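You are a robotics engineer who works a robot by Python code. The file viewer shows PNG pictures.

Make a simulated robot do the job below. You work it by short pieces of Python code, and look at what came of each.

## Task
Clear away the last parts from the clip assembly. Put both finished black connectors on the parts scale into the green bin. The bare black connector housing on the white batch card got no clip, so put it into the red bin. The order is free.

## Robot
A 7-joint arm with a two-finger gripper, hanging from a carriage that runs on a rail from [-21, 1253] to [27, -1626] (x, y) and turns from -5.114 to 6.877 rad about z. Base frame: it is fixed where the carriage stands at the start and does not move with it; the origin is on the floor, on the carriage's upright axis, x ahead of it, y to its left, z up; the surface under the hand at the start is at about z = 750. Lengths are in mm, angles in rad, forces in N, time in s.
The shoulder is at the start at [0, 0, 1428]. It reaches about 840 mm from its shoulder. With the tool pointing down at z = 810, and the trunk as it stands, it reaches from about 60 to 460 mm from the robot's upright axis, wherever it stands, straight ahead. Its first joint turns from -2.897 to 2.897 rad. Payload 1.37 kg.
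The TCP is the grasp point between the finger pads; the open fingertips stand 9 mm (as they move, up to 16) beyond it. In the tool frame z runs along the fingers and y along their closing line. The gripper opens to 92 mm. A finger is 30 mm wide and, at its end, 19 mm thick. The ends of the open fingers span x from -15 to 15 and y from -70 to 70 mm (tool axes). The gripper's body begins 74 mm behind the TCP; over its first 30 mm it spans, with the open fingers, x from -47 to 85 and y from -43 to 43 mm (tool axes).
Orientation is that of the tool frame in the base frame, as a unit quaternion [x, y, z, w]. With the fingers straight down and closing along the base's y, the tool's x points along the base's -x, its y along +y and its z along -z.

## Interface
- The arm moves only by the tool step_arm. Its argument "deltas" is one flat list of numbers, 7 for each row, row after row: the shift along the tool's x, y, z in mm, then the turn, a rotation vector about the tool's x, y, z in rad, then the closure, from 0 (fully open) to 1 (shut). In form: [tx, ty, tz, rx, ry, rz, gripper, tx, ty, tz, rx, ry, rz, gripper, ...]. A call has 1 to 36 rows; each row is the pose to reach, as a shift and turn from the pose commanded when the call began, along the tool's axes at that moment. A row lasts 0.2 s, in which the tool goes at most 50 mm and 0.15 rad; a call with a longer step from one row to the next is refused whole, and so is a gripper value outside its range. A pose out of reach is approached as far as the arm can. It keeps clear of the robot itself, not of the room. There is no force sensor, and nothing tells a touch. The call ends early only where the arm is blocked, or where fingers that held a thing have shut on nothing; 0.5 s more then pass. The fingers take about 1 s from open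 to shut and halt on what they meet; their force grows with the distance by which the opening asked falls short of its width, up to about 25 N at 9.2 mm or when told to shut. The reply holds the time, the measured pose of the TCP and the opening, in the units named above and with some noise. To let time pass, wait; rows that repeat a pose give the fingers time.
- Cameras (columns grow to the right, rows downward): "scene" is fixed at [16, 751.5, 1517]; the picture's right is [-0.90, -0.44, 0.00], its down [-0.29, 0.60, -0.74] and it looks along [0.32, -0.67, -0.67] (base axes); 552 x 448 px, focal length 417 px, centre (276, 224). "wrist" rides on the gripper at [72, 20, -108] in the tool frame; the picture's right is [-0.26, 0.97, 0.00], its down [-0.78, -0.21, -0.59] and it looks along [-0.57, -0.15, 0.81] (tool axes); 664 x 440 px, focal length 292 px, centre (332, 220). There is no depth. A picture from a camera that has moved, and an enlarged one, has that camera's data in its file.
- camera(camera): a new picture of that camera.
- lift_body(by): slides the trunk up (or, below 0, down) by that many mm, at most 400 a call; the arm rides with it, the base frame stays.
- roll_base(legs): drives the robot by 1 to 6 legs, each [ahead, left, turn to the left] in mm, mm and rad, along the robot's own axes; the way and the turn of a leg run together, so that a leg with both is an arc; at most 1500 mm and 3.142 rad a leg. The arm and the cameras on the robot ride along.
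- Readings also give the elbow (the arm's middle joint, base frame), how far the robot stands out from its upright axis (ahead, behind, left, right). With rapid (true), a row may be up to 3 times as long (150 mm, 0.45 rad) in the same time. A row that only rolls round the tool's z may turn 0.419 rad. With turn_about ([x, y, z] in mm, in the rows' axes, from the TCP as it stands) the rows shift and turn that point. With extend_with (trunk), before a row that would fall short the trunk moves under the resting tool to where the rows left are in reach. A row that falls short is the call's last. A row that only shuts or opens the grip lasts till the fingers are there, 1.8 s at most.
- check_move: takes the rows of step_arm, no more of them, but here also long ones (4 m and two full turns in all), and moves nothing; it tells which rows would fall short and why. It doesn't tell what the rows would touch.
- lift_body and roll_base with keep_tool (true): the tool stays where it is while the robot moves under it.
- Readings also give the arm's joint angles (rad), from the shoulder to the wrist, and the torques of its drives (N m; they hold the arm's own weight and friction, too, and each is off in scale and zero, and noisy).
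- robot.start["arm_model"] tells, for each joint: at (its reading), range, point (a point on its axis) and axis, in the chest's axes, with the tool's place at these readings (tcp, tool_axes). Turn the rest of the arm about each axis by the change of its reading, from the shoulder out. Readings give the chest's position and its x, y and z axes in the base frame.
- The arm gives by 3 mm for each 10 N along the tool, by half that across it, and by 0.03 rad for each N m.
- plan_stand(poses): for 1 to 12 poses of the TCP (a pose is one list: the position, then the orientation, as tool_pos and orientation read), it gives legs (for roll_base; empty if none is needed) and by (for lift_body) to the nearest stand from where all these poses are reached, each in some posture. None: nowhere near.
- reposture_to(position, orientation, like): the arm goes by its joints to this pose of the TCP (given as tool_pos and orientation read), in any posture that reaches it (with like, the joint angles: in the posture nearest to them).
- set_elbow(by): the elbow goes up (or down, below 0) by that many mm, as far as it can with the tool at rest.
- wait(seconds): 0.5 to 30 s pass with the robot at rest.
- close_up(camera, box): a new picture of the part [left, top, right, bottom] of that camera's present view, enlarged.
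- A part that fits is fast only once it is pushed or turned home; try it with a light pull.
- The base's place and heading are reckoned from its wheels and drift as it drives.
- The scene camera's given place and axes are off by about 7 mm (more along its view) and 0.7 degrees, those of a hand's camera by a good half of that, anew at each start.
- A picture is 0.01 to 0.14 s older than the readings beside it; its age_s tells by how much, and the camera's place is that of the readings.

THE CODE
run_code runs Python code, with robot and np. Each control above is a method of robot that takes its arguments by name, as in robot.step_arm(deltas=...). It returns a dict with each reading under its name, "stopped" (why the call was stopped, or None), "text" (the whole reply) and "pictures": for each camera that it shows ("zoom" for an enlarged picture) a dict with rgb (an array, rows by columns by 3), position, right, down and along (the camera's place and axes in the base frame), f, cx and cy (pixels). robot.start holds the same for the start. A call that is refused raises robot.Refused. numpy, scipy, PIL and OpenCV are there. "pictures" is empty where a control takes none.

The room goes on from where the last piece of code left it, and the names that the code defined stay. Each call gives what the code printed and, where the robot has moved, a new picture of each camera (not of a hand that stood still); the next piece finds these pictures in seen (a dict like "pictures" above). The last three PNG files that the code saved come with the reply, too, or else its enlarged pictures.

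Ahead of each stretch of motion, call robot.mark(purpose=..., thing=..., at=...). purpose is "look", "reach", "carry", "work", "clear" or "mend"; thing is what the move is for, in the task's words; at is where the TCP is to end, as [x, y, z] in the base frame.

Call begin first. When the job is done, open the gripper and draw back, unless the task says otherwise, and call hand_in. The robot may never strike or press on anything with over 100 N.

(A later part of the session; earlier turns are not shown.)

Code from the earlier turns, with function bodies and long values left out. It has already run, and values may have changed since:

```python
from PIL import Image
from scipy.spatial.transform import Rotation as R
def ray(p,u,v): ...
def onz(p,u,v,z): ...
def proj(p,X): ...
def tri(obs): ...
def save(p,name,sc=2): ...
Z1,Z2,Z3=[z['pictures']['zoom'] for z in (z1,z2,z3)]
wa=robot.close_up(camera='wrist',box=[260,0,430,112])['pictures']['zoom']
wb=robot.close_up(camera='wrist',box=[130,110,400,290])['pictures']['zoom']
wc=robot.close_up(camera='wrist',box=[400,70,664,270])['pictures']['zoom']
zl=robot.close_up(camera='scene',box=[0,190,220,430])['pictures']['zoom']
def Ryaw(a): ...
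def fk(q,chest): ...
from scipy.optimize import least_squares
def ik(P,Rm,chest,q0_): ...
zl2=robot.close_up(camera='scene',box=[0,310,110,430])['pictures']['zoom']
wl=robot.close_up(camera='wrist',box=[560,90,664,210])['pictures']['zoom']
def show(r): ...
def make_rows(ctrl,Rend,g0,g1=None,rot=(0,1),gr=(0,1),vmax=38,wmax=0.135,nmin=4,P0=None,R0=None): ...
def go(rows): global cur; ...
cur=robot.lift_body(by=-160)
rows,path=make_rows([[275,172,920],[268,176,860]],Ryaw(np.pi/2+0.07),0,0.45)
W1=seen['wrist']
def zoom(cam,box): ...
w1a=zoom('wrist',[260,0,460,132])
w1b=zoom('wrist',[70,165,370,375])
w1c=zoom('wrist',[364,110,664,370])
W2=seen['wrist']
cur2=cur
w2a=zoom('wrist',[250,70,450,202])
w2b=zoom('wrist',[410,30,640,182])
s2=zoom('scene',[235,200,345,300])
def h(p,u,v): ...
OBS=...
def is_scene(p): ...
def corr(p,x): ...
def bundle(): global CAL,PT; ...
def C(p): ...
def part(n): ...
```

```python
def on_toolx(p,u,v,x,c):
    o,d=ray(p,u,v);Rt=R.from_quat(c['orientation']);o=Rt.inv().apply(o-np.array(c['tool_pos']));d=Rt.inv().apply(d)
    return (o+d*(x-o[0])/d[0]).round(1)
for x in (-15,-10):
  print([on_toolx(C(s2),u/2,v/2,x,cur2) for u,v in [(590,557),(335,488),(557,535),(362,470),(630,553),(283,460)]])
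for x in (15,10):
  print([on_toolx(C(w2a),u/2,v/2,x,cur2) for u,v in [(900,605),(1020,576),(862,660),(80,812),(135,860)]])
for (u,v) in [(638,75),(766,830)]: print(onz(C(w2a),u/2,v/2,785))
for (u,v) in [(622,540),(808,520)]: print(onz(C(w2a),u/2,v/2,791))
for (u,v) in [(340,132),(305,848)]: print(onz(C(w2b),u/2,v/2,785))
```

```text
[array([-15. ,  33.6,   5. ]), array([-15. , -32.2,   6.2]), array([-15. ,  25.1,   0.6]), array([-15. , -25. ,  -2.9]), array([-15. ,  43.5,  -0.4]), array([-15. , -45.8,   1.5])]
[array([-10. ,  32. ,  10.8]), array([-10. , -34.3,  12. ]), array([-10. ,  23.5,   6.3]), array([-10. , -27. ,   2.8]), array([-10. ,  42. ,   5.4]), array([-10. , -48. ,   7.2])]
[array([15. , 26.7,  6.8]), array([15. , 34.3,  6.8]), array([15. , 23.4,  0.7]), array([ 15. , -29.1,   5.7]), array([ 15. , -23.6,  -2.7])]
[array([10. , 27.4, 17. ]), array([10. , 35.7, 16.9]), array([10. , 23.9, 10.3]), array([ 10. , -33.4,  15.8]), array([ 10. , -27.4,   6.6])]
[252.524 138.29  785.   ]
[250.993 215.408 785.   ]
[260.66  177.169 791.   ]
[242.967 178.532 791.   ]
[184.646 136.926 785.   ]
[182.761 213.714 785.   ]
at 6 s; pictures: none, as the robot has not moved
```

```python
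robot.mark(purpose='reach',thing='first finished black connector on the parts scale',at=[251.8,177.3,793])
rows,path=make_rows([[251.8,177.3,830],[251.8,177.3,793]],Ryaw(1.588),0.45,0.52,vmax=22,rot=(0,0.7),gr=(0,0.5))
print(len(path));go(rows)
W3=seen['wrist'] if False else cur['pictures'].get('wrist');cur3=cur
w3=zoom('wrist',[210,100,470,272]);s3=zoom('scene',[250,240,330,305]);save(w3,'a.png');save(s3,'b.png')
```

```text
6
{'stopped': None, 'clock': 7.7, 'tool_pos': [252.2, 176.7, 794.3], 'orientation': [0.712, -0.702, -0.001, -0.001], 'gripper_width': 45.3, 'joint angles': [-0.808, -0.737, 1.312, 1.047, 0.0, -1.62, -0.777], 'chest position': [0.2, -0.3, 1264.5]}
at 8 s; pictures: scene, wrist, a.png, b.png
```

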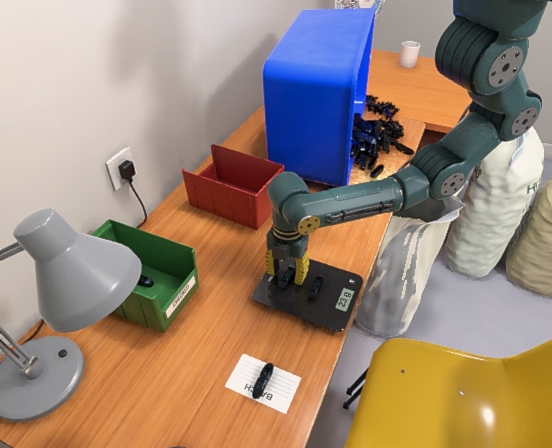

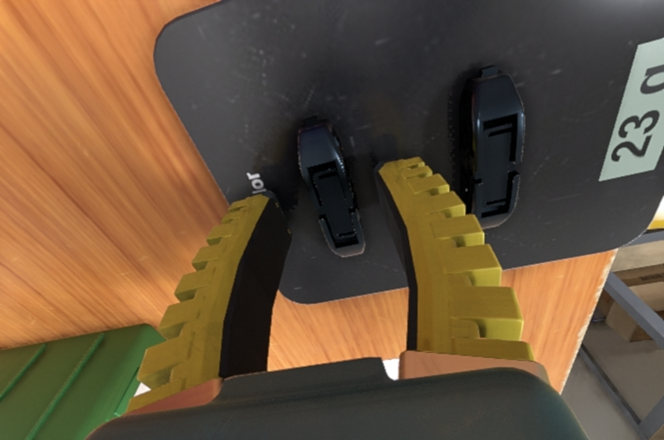

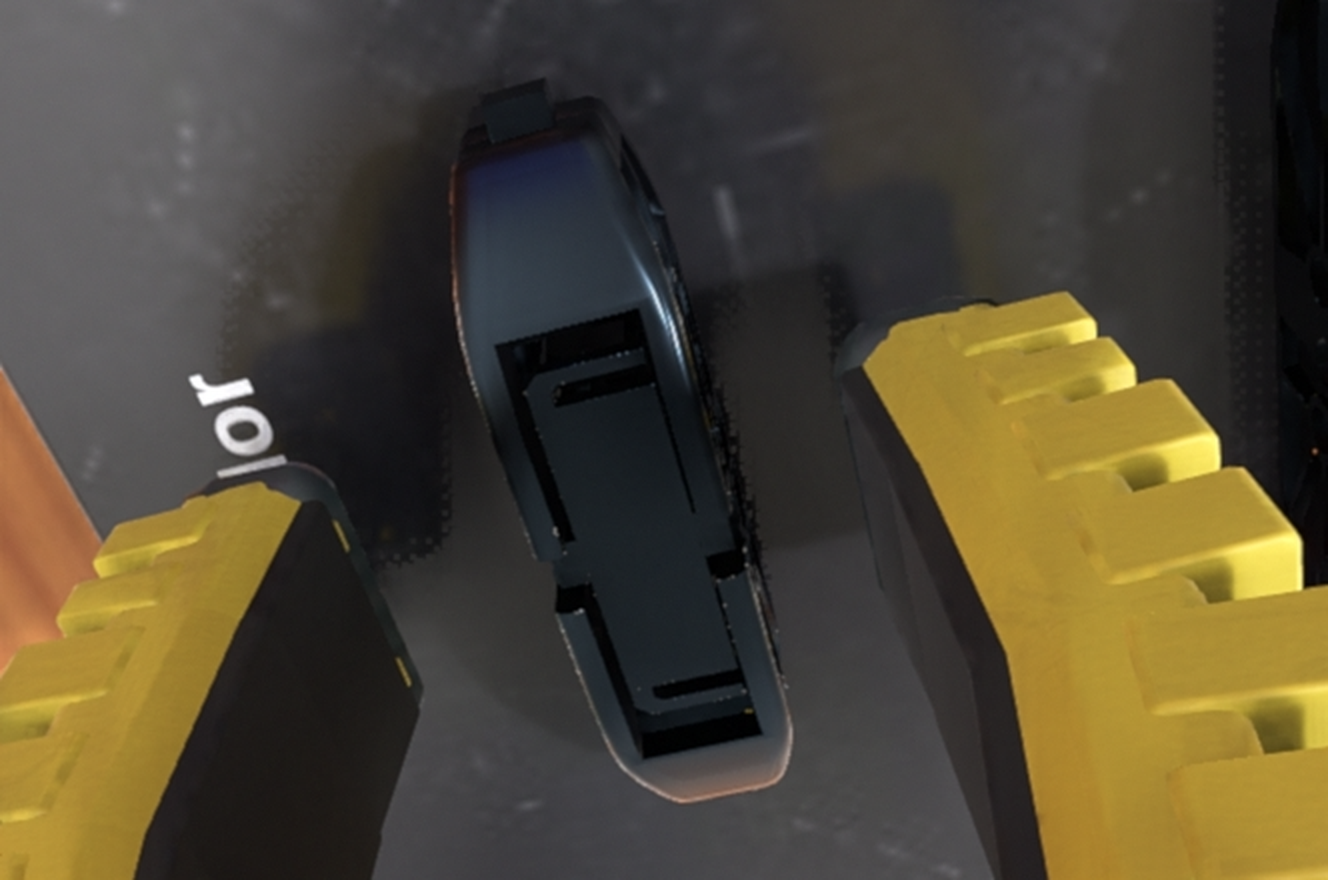

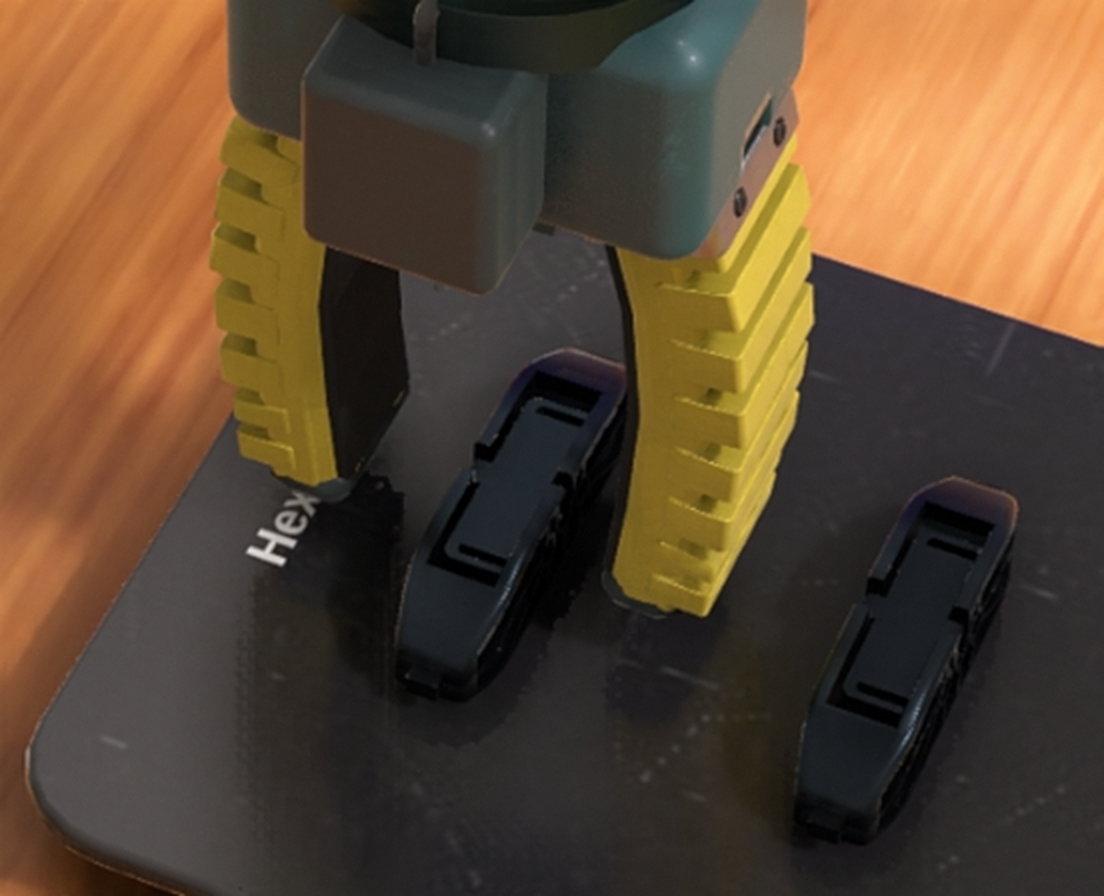

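```python
OBS['r'].append(h(w3,196,376))
for k,(u,v) in zip('abcd',[(496,346),(640,309),(763,734),(642,758)]): OBS['c1'+k].append(h(w3,u,v))
bundle()
print([on_toolx(C(w3),u/2,v/2,x,cur3) for u,v,x in [(322,500,15),(420,705,-15),(843,378,15),(290,461,13),(960,297,13)]])
print([on_toolx(C(s3),u/2,v/2,x,cur3) for u,v,x in [(355,478,-15),(408,385,15),(611,570,-15),(325,500,-13),(655,616,-13)]])
a=tri([h(C(w3),322,500),h(C(s3),408,385)]);b=tri([h(C(w3),420,705),h(C(s3),355,478)]);print(a,b)
a=tri([h(C(w3),341,535),h(C(s3),398,400)]);b=tri([h(C(w3),404,672),h(C(s3),360,465)]);print(a,b)
```

```text
[ 2.554 -0.891 -5.466 -0.008  0.011  0.007 -0.489  0.609  0.535  0.001
  0.002  0.003] 0.8976983122770615
H [288.5 199.3 775.1] [0.7 0.7 4.1]
r [290.3 159.  775. ] [0.6 0.6 4.1]
d1 [126.2 146.1 774.4] [1.2 1.1 3.9]
d2 [102.2 145.5 774.6] [1.3 1.2 3.9]
d3 [101.3 205.4 775. ] [1.4 1.3 3.9]
d4 [125.4 205.6 775.3] [1.3 1.2 3.9]
c1a [258.4 155.3 792.4] [0.8 0.7 4. ]
c1b [245.9 154.9 792.7] [0.7 0.7 4. ]
c1c [245.4 201.2 792.4] [0.9 0.8 3.9]
c1d [257.6 201.4 792.3] [0.8 0.8 3.9]
c2a [189.2 153.8 792.3] [0.9 0.9 3.9]
c2b [177.2 153.7 792.4] [1.  0.9 3.9]
c2c [176.2 199.6 792.6] [1.1 1.  3.9]
c2d [188.2 199.6 792.8] [1.  1.  3.9]
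red1 [394.8  49.8 881.4] [1.6 1.6 4.5]
red2 [386.1 -92.  883.4] [1.7 2.6 4.4]
red3 [620.3  35.4 884.5] [3.6 2.7 5.3]
gr1 [428.8 268.1 883.8] [1.7 1.3 4.3]
gr2 [428.2 412.6 882.5] [2.  1.8 4.1]
gr3 [660.7 419.8 881.8] [3.5 2.9 4.2]
label [428.1 397.1 812. ] [3.  3.5 5.6]
label2 [428.6 288.1 816.8] [1.6 1.4 4.5]
button [571.3 541.3 781.8] [3.2 2.8 4.5]
card1 [259.5 379.4 757.6] [1.7 1.7 4.1]
card2 [258.7 454.6 757.3] [2.  2.  4.1]
[array([ 15. , -21.5,  -5.2]), array([-15. , -25.2,   5.1]), array([15. , 20.9, -5.8]), array([ 13. , -27.5,   7.1]), array([13. , 31.9,  6.8])]
[array([-15. , -23.3,  -0.5]), array([ 15. , -27. ,   9.1]), array([-15. ,  22.4,   0.2]), array([-13. , -29.6,  10.3]), array([-13. ,  29.7,  10.4])]
(array([277.3, 166.7, 790.8]), [0.1, 0.1]) (array([276.2, 189.9, 792. ]), [0.1, 0.1])
(array([277.2, 170.5, 790.9]), [0.3, 0.3]) (array([276.8, 186.4, 791.2]), [0.2, 0.2])
at 8 s; pictures: none, as the robot has not moved
```

```python
robot.mark(purpose='reach',thing='first finished black connector on the parts scale',at=[252,177,789.3])
go([0,0,5,0,0,0,0.6, 0,0,5,0,0,0,1.0])
cur4=cur
w4=zoom('wrist',[210,100,470,272]);s4=zoom('scene',[250,240,370,335]);save(w4,'a.png');save(s4,'b.png')
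```

```text
{'stopped': None, 'clock': 8.6, 'tool_pos': [252.4, 177.0, 791.2], 'orientation': [0.712, -0.702, -0.001, -0.001], 'gripper_width': 8.5, 'joint angles': [-0.808, -0.73, 1.302, 1.038, 0.0, -1.609, -0.777], 'chest position': [0.2, -0.3, 1264.6]}
at 9 s; pictures: scene, wrist, a.png, b.png
```

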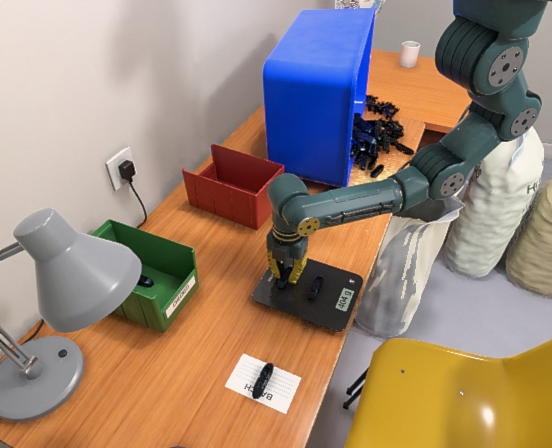

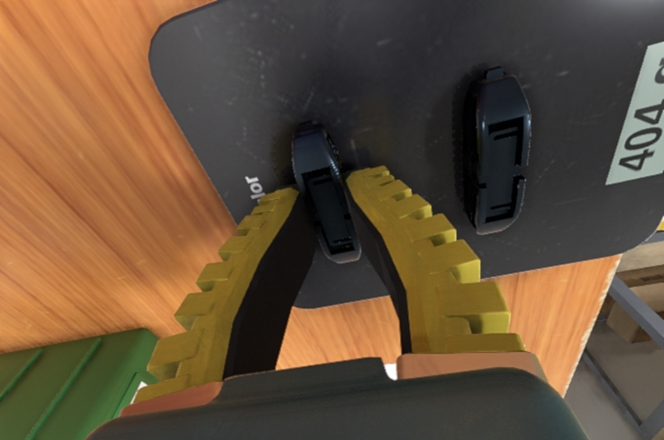

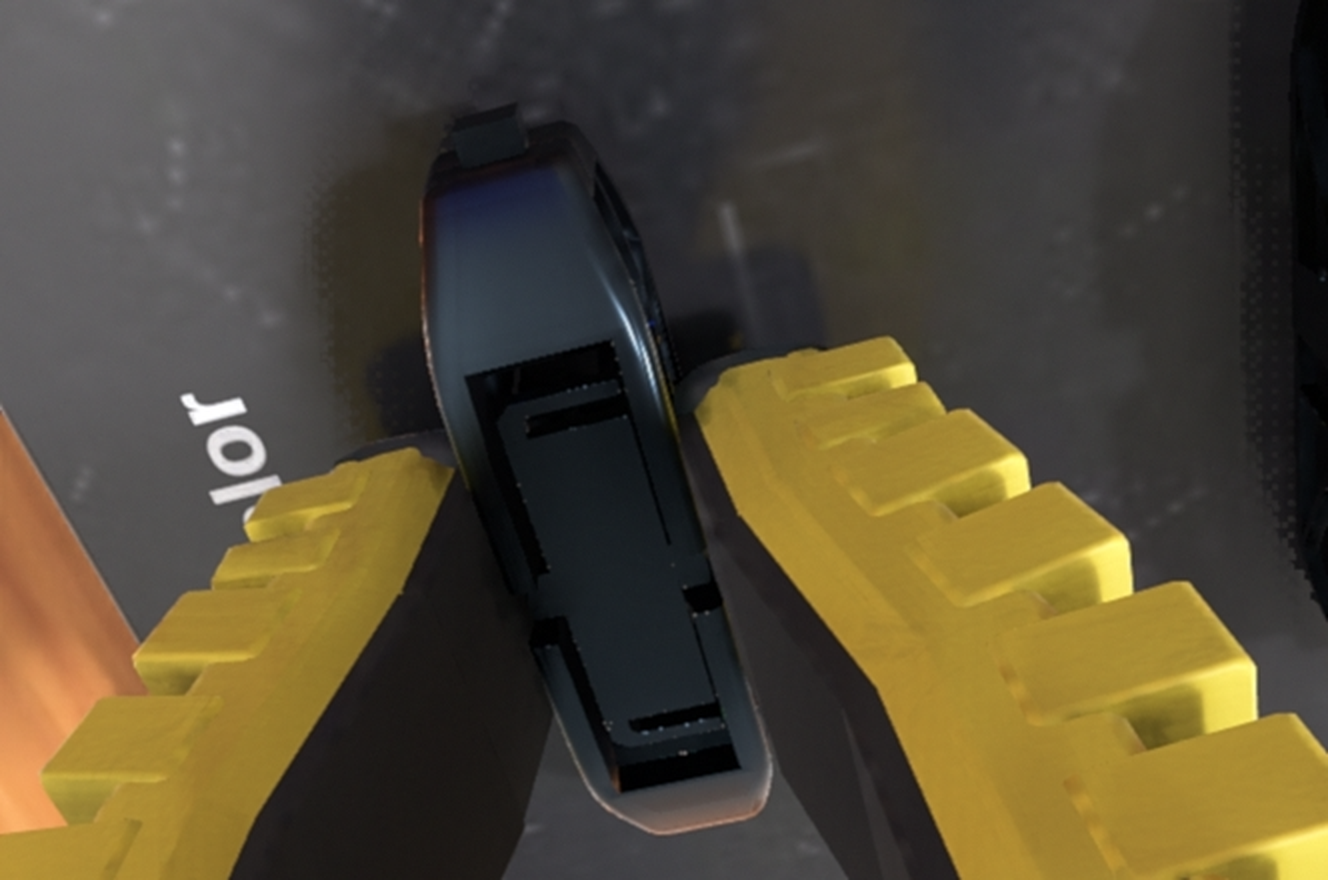

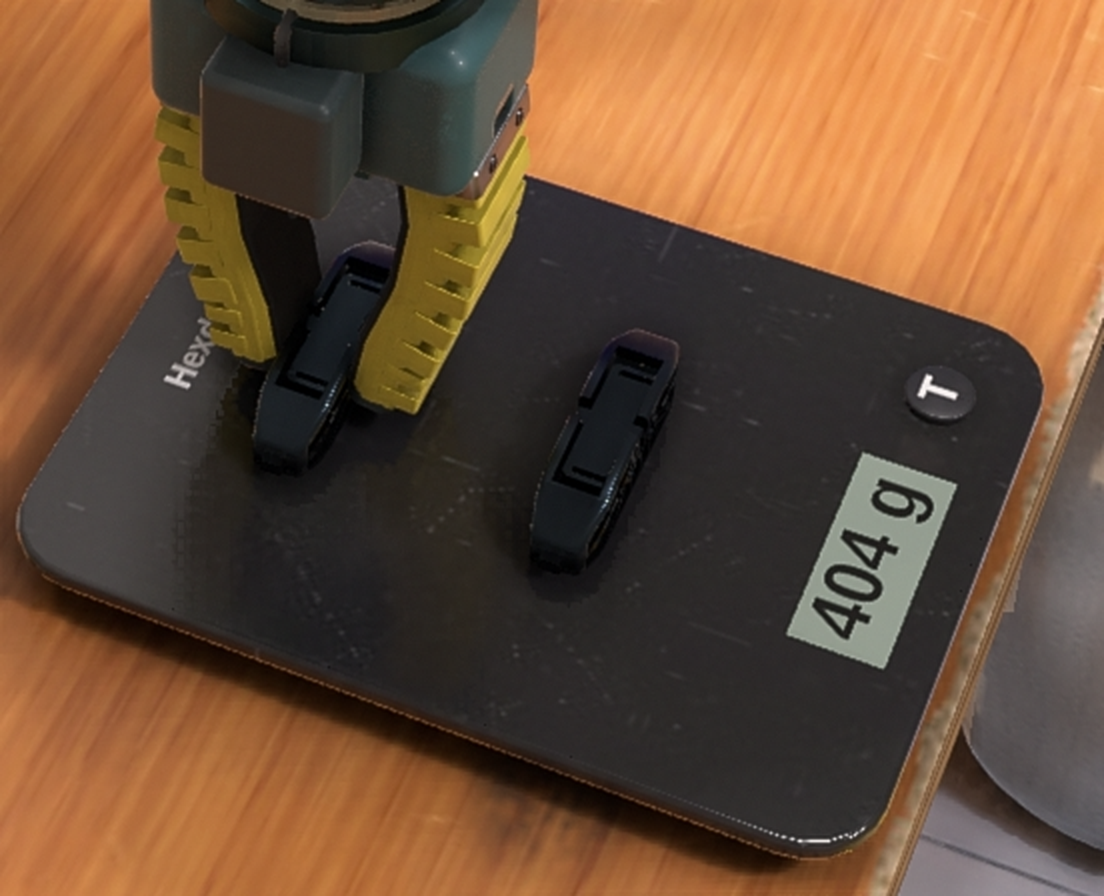

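```python
hz=tri([h(C(zl2),262,357),(C(wl),574,285)]);print(hz)
z=hz[0][2]
a=onz(C(zl2),131,178.5,z);b=onz(C(zl2),89,234,z);n=(b-a)/np.linalg.norm(b-a);m=(a+b)/2;print(a,b,n)
b2=onz(C(wl),660,256,z)-onz(C(wl),574,285,z);print(b2/np.linalg.norm(b2))
for nm,(uu,vv) in dict(cap=(62,58),rimR=(262,135),rimL=(100,262),rimc=(178,195)).items():
    o,d=ray(C(zl),uu,vv);t=((m-o)@n)/(d@n);print('  ',nm,(o+t*d).round(),round(t))
LC=o+t*d;LR=t*np.arccos(ray(C(zl),255,120)[1]@ray(C(zl),90,255)[1])/2;print(LC,LR)
print('B end',onz(C(zl),574/2,350/2,768),onz(C(zl),520/2,335/2,772),'A',onz(C(w1c),482,123,768),onz(C(w1c),460,208,772))
print(proj(C(W1),[570,322,768]))
def segd(P,A,B):
    t=np.clip((P-A)@(B-A)/((B-A)@(B-A)),0,1);return np.linalg.norm(P-A-t*(B-A))
for cy in (160,200):
  for P in ([487,330,925],[487,330,850],[487,330,778],[420,330,900],[487,360,850]):
    q,e=ik(np.array(P,float),Ryaw(0),[-3,cy,1264],np.array([-0.4,0,1,0.8,0,-1.8,0.4]));pts,_=fk(q,[-3,cy,1264])
    fe=pts[3]+(pts[4]-pts[3])*0+ (pts[5]-pts[3]);side=np.array([np.sin(q[0]),np.cos(q[0]),0])*60
    print(cy,P,q.round(2),round(e,1),'clear',round(segd(LC,pts[4],pts[5]+side)-LR-45))
rows,path=make_rows([[252.4,177,865],[370,173,925],[490,170,925]],Ryaw(0.02),1,rot=(0.12,1))
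print(len(path),robot.check_move(deltas=rows)['text'])
```

```text
(array([592.7, 577.4, 805.8]), [0.1, 0.1])
[592.668 577.416 805.8  ] [587.166 607.648 805.8  ] [-0.179  0.984  0.   ]
[-0.174  0.985  0.   ]
   cap [ 400.  558. 1211.] 534
   rimR [ 279.  536. 1178.] 486
   rimL [474. 571. 967.] 744
   rimc [ 362.  551. 1093.] 589
[ 361.724  551.009 1093.215] 66.74136502775488
B end [527.632 316.056 768.   ] [562.512 322.999 772.   ] A [495.182 370.529 768.   ] [567.862 364.32  772.   ]
[507.468 238.771]
160 [487, 330, 925] [-0.45  0.43  0.82  0.57  0.   -1.83  0.45] 0.0 clear 88
160 [487, 330, 850] [-0.45  0.44  0.68  0.52  0.   -1.64  0.45] 0.0 clear 83
160 [487, 330, 778] [-0.45  0.55  0.44  0.44  0.   -1.43  0.45] 0.0 clear 101
160 [420, 330, 900] [-0.52  0.06  1.03  0.79  0.   -1.88  0.51] 0.0 clear 62
160 [487, 360, 850] [-0.5   0.52  0.61  0.49  0.   -1.62  0.5 ] 0.0 clear 57
200 [487, 330, 925] [-0.38  0.36  0.88  0.61  0.   -1.85  0.38] 0.0 clear 85
200 [487, 330, 850] [-0.38  0.36  0.74  0.57  0.   -1.67  0.38] 0.0 clear 81
200 [487, 330, 778] [-0.38  0.45  0.53  0.48  0.   -1.46  0.38] 0.0 clear 99
200 [420, 330, 900] [-0.44 -0.01  1.07  0.84  0.   -1.9   0.44] 0.0 clear 61
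200 [487, 360, 850] [-0.43  0.42  0.7   0.54  0.   -1.65  0.43] 0.0 clear 56
15 every row is in reach
at 9 s; pictures: scene, wrist
```

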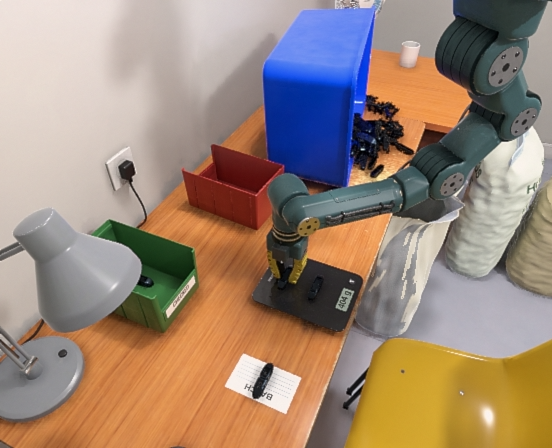

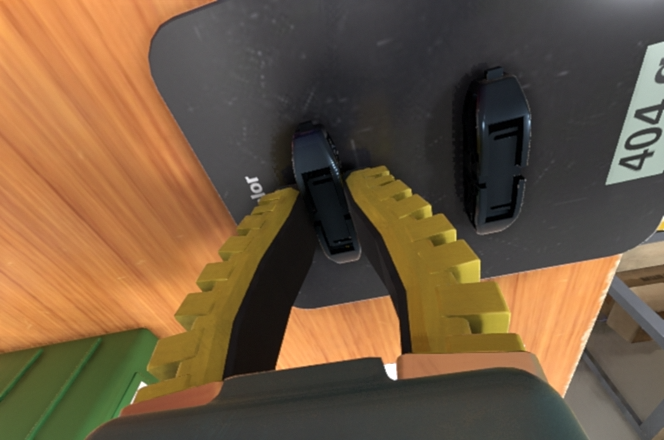

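```python
robot.mark(purpose='carry',thing='first finished black connector to the green bin',at=[487,325,778])
go(rows);cur5=cur
w5=zoom('wrist',[210,100,470,272]);s5=zoom('scene',[130,170,250,270]);save(w5,'a.png');save(s5,'b.png')
```

```text
{'stopped': None, 'clock': 12.0, 'tool_pos': [488.4, 170.4, 923.0], 'orientation': [-0.012, 1.0, -0.001, 0.0], 'gripper_width': 6.9, 'joint angles': [-0.454, 0.403, 0.951, 0.408, -0.002, -1.763, 0.431], 'chest position': [-0.1, 0.1, 1268.4]}
at 12 s; pictures: scene, wrist, a.png, b.png
```

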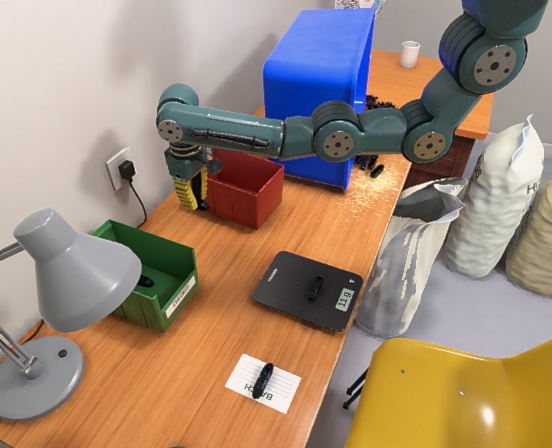

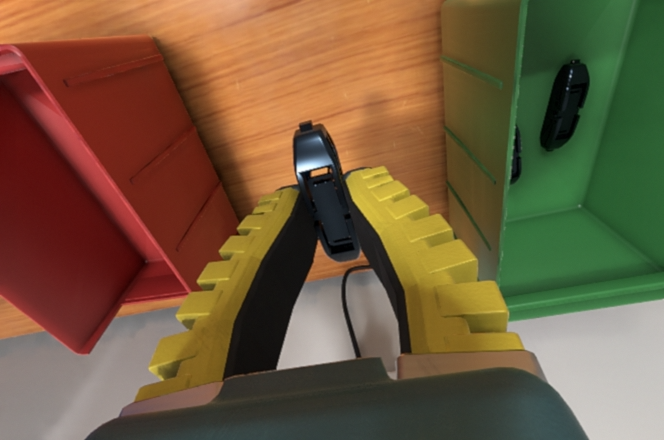

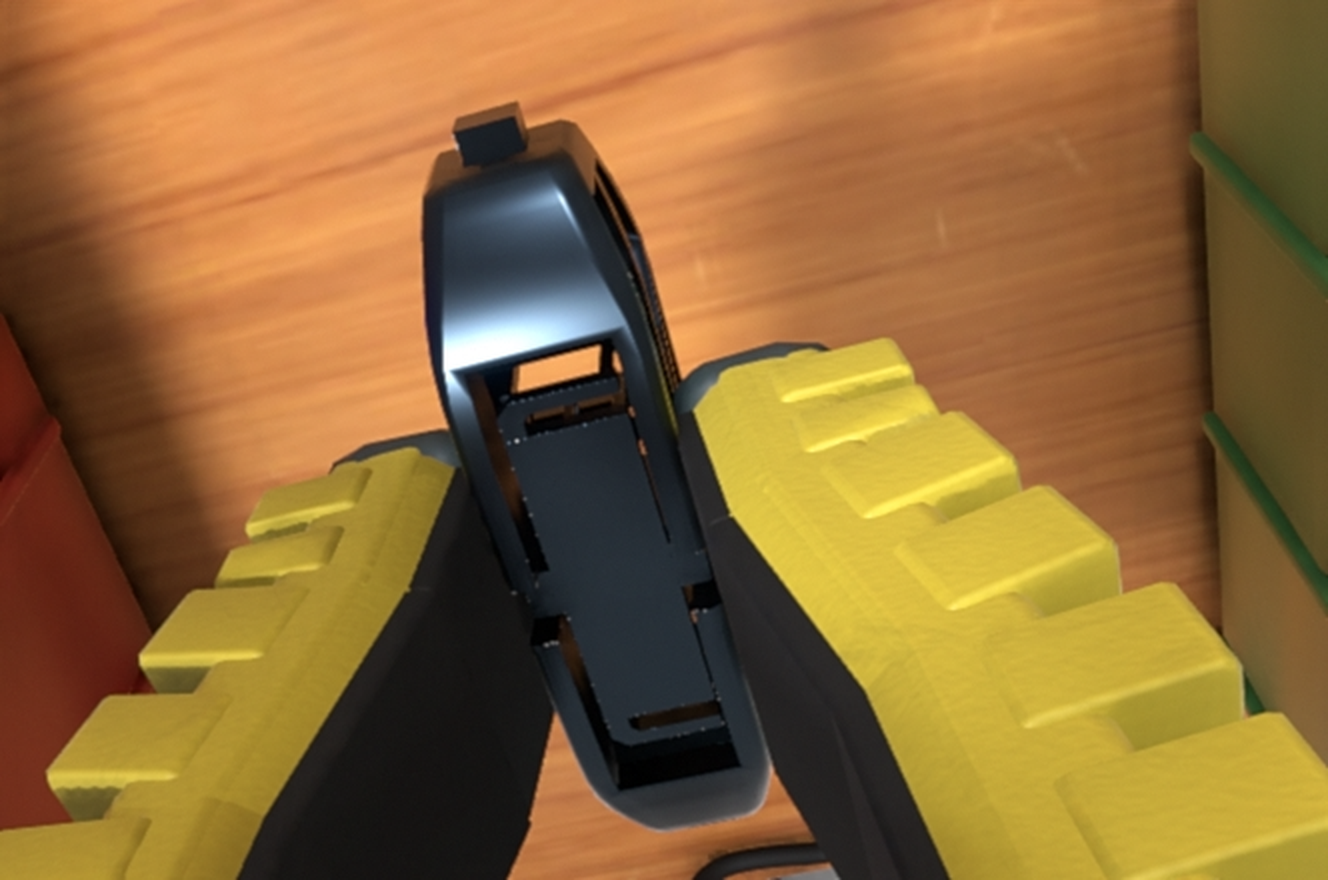

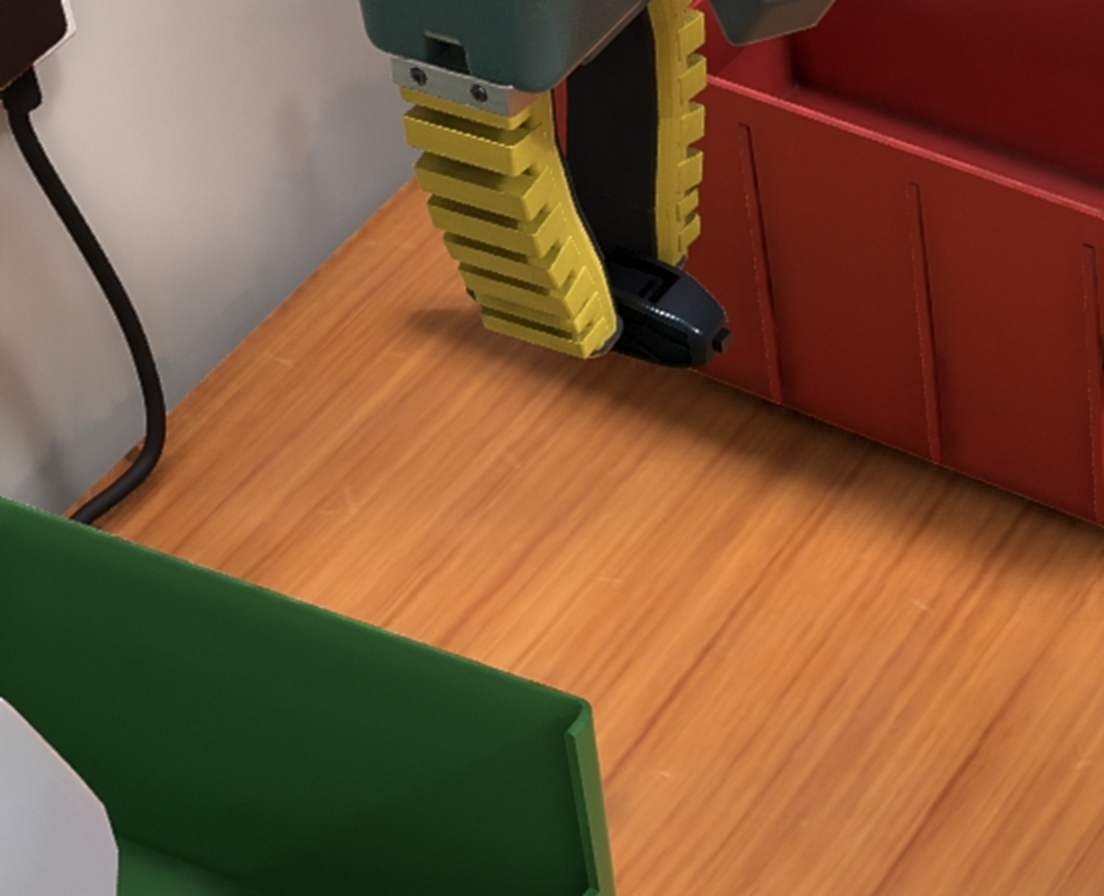

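```python
W5=seen['wrist'];w5g=zoom('wrist',[420,0,664,330]);w5r=zoom('wrist',[0,20,260,370])
cur=robot.roll_base(legs=[[0,160,0]]);show(cur);print(cur['text']);cur6=cur
```

```text
{'stopped': None, 'clock': 13.7, 'tool_pos': [485.6, 329.3, 923.1], 'orientation': [-0.012, 1.0, -0.001, -0.001], 'gripper_width': 6.9, 'joint angles': [-0.454, 0.401, 0.951, 0.408, -0.002, -1.763, 0.431], 'chest position': [-2.6, 157.5, 1267.3]}
clock: 13.7
tool_pos: [485.6, 329.3, 923.1]
orientation: [-0.012, 1.0, -0.001, -0.001]
gripper_width: 6.9
joint angles: [-0.454, 0.401, 0.951, 0.408, -0.002, -1.763, 0.431]
joint torques: [0.44, 16.88, 11.75, 6.55, -0.87, 0.17, -0.03]
elbow: [196.6, 255.6, 1127.9]
trunk travel left (down, up): [-307.0, 353.0]
robot x, y, heading: [-4.9, 158.0, 0.002]
stands out: [535.0, 94.0, 270.0, 94.0]
chest position: [-2.6, 157.5, 1267.3]
chest axes: [[1.0, -0.0014, 0.0], [0.0014, 1.0, -0.0001], [0.0, 0.0001, 1.0]]
at 14 s; pictures: scene, wrist, 039_zoom.png, 040_zoom.png
```

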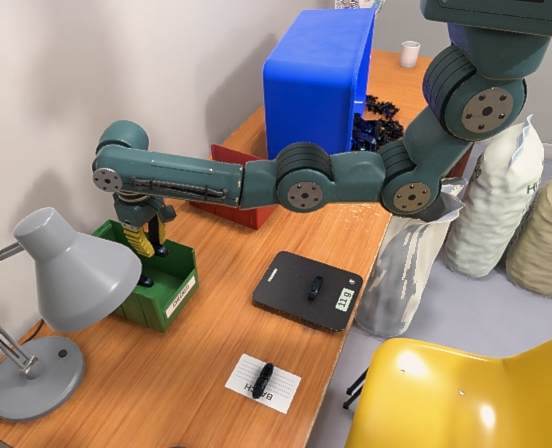

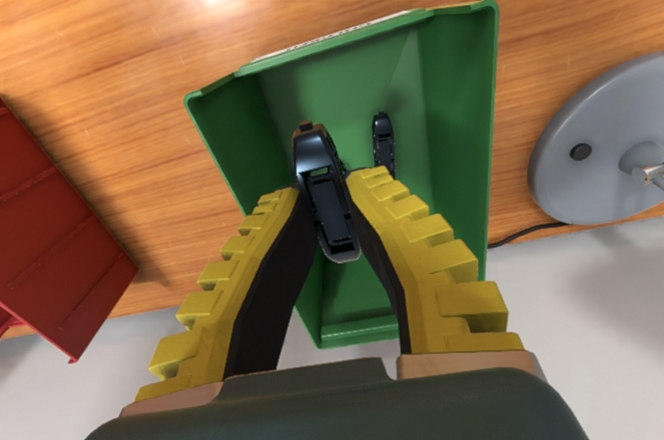

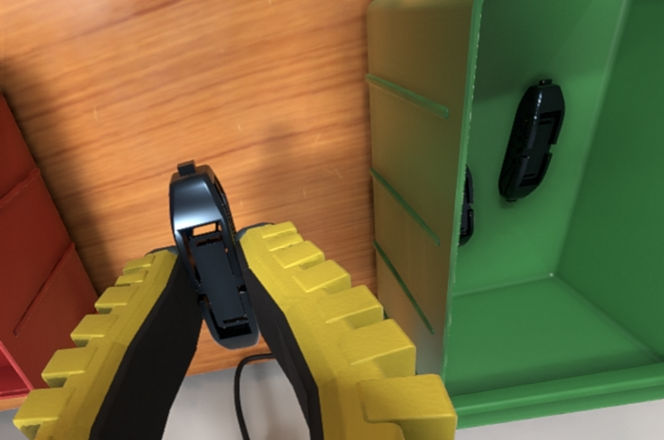

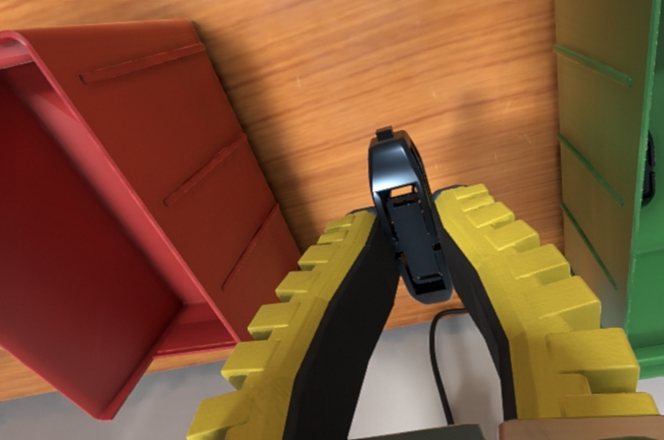

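```python
W6=seen['wrist']
w6=zoom('wrist',[170,0,510,226]);s6=zoom('scene',[85,190,235,340])
def saveg(p,name,sc=2,g=0.6):
    a=(255*(p['rgb']/255.)**g).astype(np.uint8);im=Image.fromarray(a); im.resize((im.width*sc,im.height*sc),Image.LANCZOS).save(name)
saveg(w6,'a.png');saveg(s6,'b.png');saveg(w5g,'c.png')
```

```text
at 14 s; pictures: a.png, b.png, c.png
```

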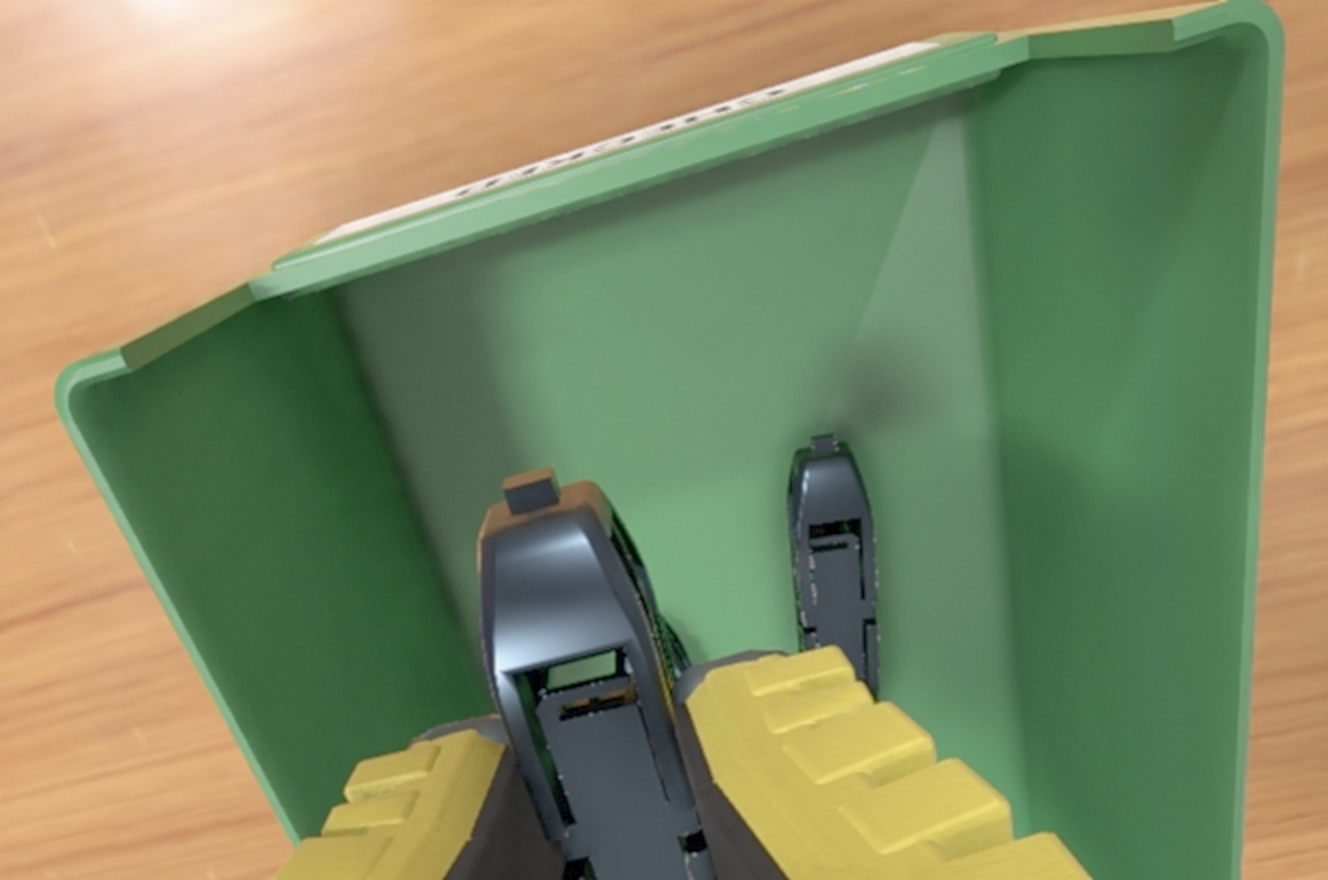

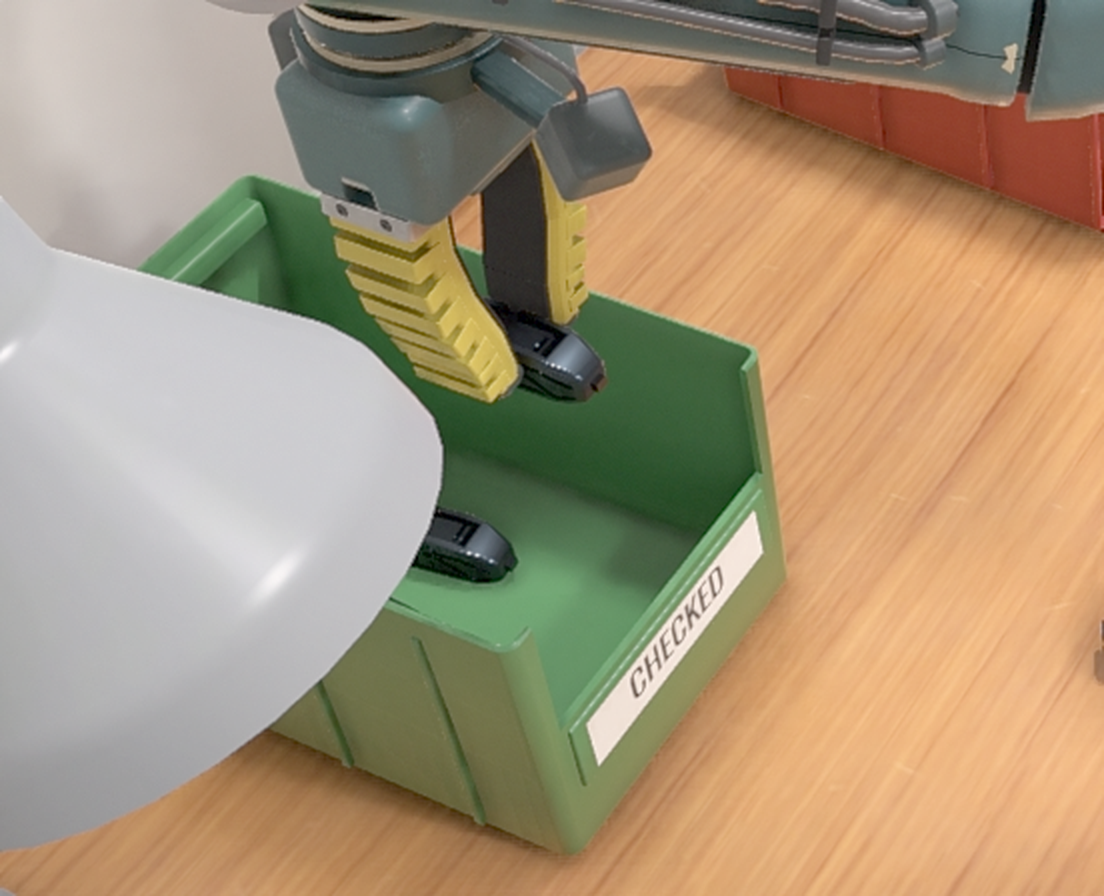

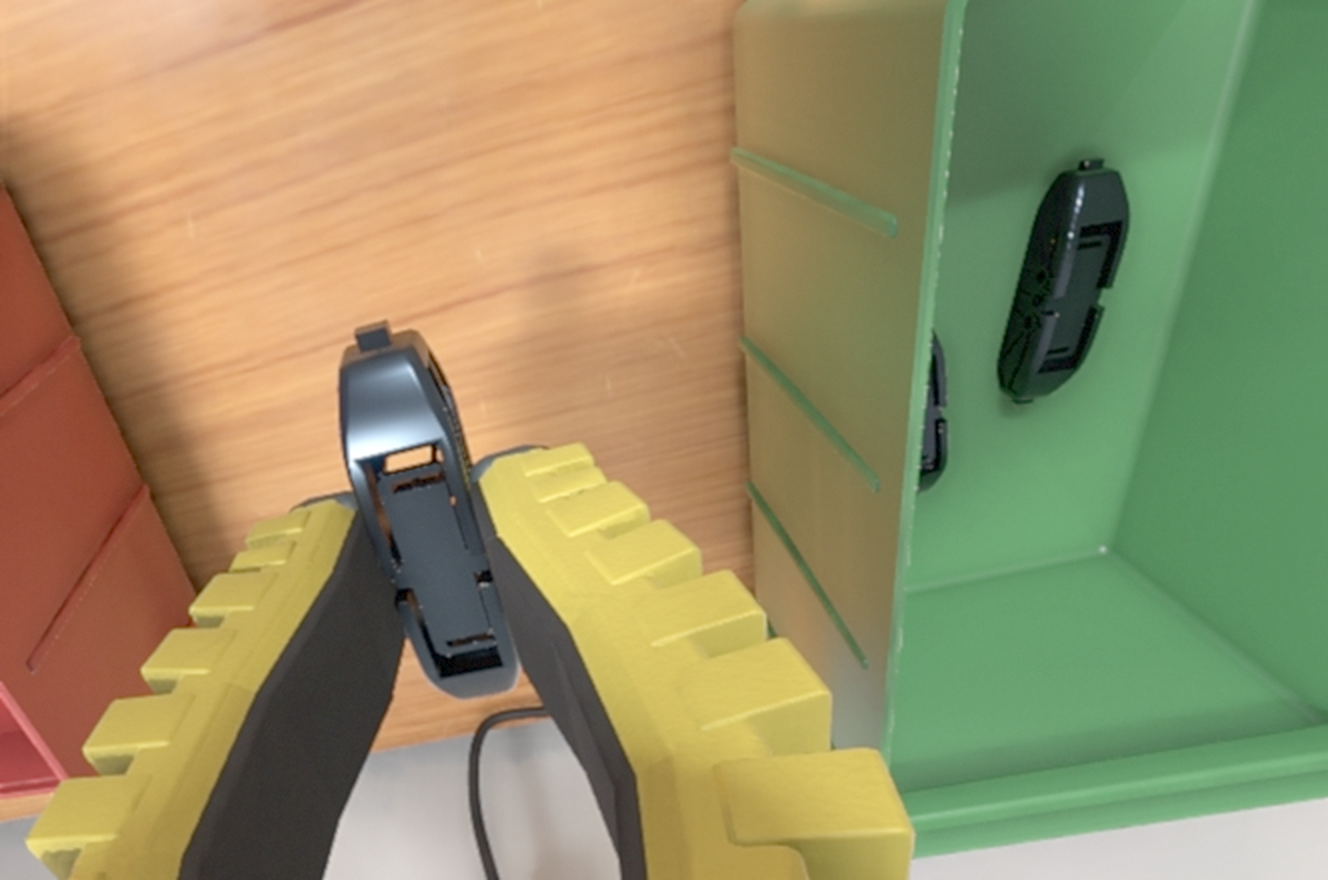

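```python
def T(*o): return tri([(C(p),u,v) for p,u,v in o])
print('A tab',T(h(w6,823,437),h(w5g,1092,161),(w1c,482,123)))
print('A pocket a',T(h(w6,808,524),h(w5g,1082,226)),'b',T(h(w6,860,518),h(w5g,1124,221)))
print('A far', onz(C(w5g),511,200,767))
print('rim lip y-',T(h(w6,125,358),h(s6,744,368)),'y+',T(h(w6,1174,30),h(s6,524,630)))
print('front low y-',T(h(w6,250,283),h(s6,760,474)),'y+',T(h(w6,1028,38),h(s6,563,727)))
print('corner y-',T(h(w6,66,375),h(s6,753,350)),'y+',T(h(w6,1268,14),h(s6,507,649)))
print('back floor corner',T(h(w5g,1103,549),(w1c,499,265)))
print('rim inner',[onz(C(w6),u/2,v/2,882).round(1) for u,v in [(70,410),(300,835),(1268,60),(1232,870)]])
print('floor edges',[onz(C(w6),u/2,v/2,758).round(1) for u,v in [(335,292),(475,660),(965,100),(1025,800)]])
print('lip inner',[onz(C(w6),u/2,v/2,825).round(1) for u,v in [(290,298),(995,78)]])
print('B tab',onz(C(s6),516/2,563/2,767), onz(C(w5g),944/2,412/2,775),onz(C(w6),690/2,665/2,773))
print('held tab',T(h(w6,530,483),h(s6,602,380)))
print('floor corner',onz(C(s6),350,270,758), 'bottom outer',onz(C(s6),572/2,855/2,755),onz(C(s6),786/2,578/2,755))
```

```text
A tab (array([497.5, 371.3, 767.1]), [0.9, 1.6, 1.4])
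A pocket a (array([511.6, 363. , 781.9]), [0.9, 0.9]) b (array([512.9, 374.4, 782.5]), [0.9, 0.9])
A far [576.131 365.756 767.   ]
rim lip y- (array([431. , 277.1, 880.9]), [0.6, 0.6]) y+ (array([429.4, 403.1, 880.4]), [0.9, 0.9])
front low y- (array([432. , 277.7, 825. ]), [0.0, 0.0]) y+ (array([429. , 401.8, 826.8]), [0.6, 0.6])
corner y- (array([430.7, 270.9, 884.4]), [0.5, 0.5]) y+ (array([429.8, 412.1, 881. ]), [0.2, 0.2])
back floor corner (array([663.5, 419. , 755.8]), [0.1, 0.1])
rim inner [array([435. , 268.4, 882. ]), array([502.5, 269.8, 882. ]), array([433.7, 411.8, 882. ]), array([546. , 414.6, 882. ])]
floor edges [array([443.8, 272.5, 758. ]), array([534.9, 273.8, 758. ]), array([441.7, 408.4, 758. ]), array([615. , 412.6, 758. ])]
lip inner [array([435.7, 283.1, 825. ]), array([433.4, 397.6, 825. ])]
B tab [526.911 316.567 767.   ] [569.429 334.501 775.   ] [542.602 329.448 773.   ]
held tab (array([447.9, 327.3, 915.7]), [0.1, 0.1])
floor corner [474.7   270.995 758.   ] bottom outer [435.54  408.297 755.   ] [435.299 270.746 755.   ]
at 14 s; pictures: none, as the robot has not moved
```

```python
robot.mark(purpose='carry',thing='first finished black connector to the green bin',at=[481,313,778])
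Rp=R.from_euler('x',-0.115)*Ryaw(0.02);print(Rp.apply([0,0,-100]))
rows,path=make_rows([[482,321,870],[481,315,820],[481,313,778]],Rp,1,vmax=28,rot=(0,0.7))
ck=robot.check_move(deltas=rows);print(len(path),ck['text'])
if 'every row' in ck['text']:
    go(rows);cur7=cur
    w7=zoom('wrist',[170,60,510,286]);s7=zoom('scene',[85,210,215,340]);saveg(w7,'a.png');saveg(s7,'b.png')
```

```text
[ 0.    11.475 99.339]
8 every row is in reach
{'stopped': None, 'clock': 15.7, 'tool_pos': [481.7, 312.6, 777.9], 'orientation': [-0.009, 0.998, -0.057, 0.0], 'gripper_width': 6.9, 'joint angles': [-0.473, 0.553, 0.52, 0.272, -0.101, -1.4, 0.473], 'chest position': [-3.3, 159.5, 1269.1]}
at 16 s; pictures: scene, wrist, a.png, b.png
```

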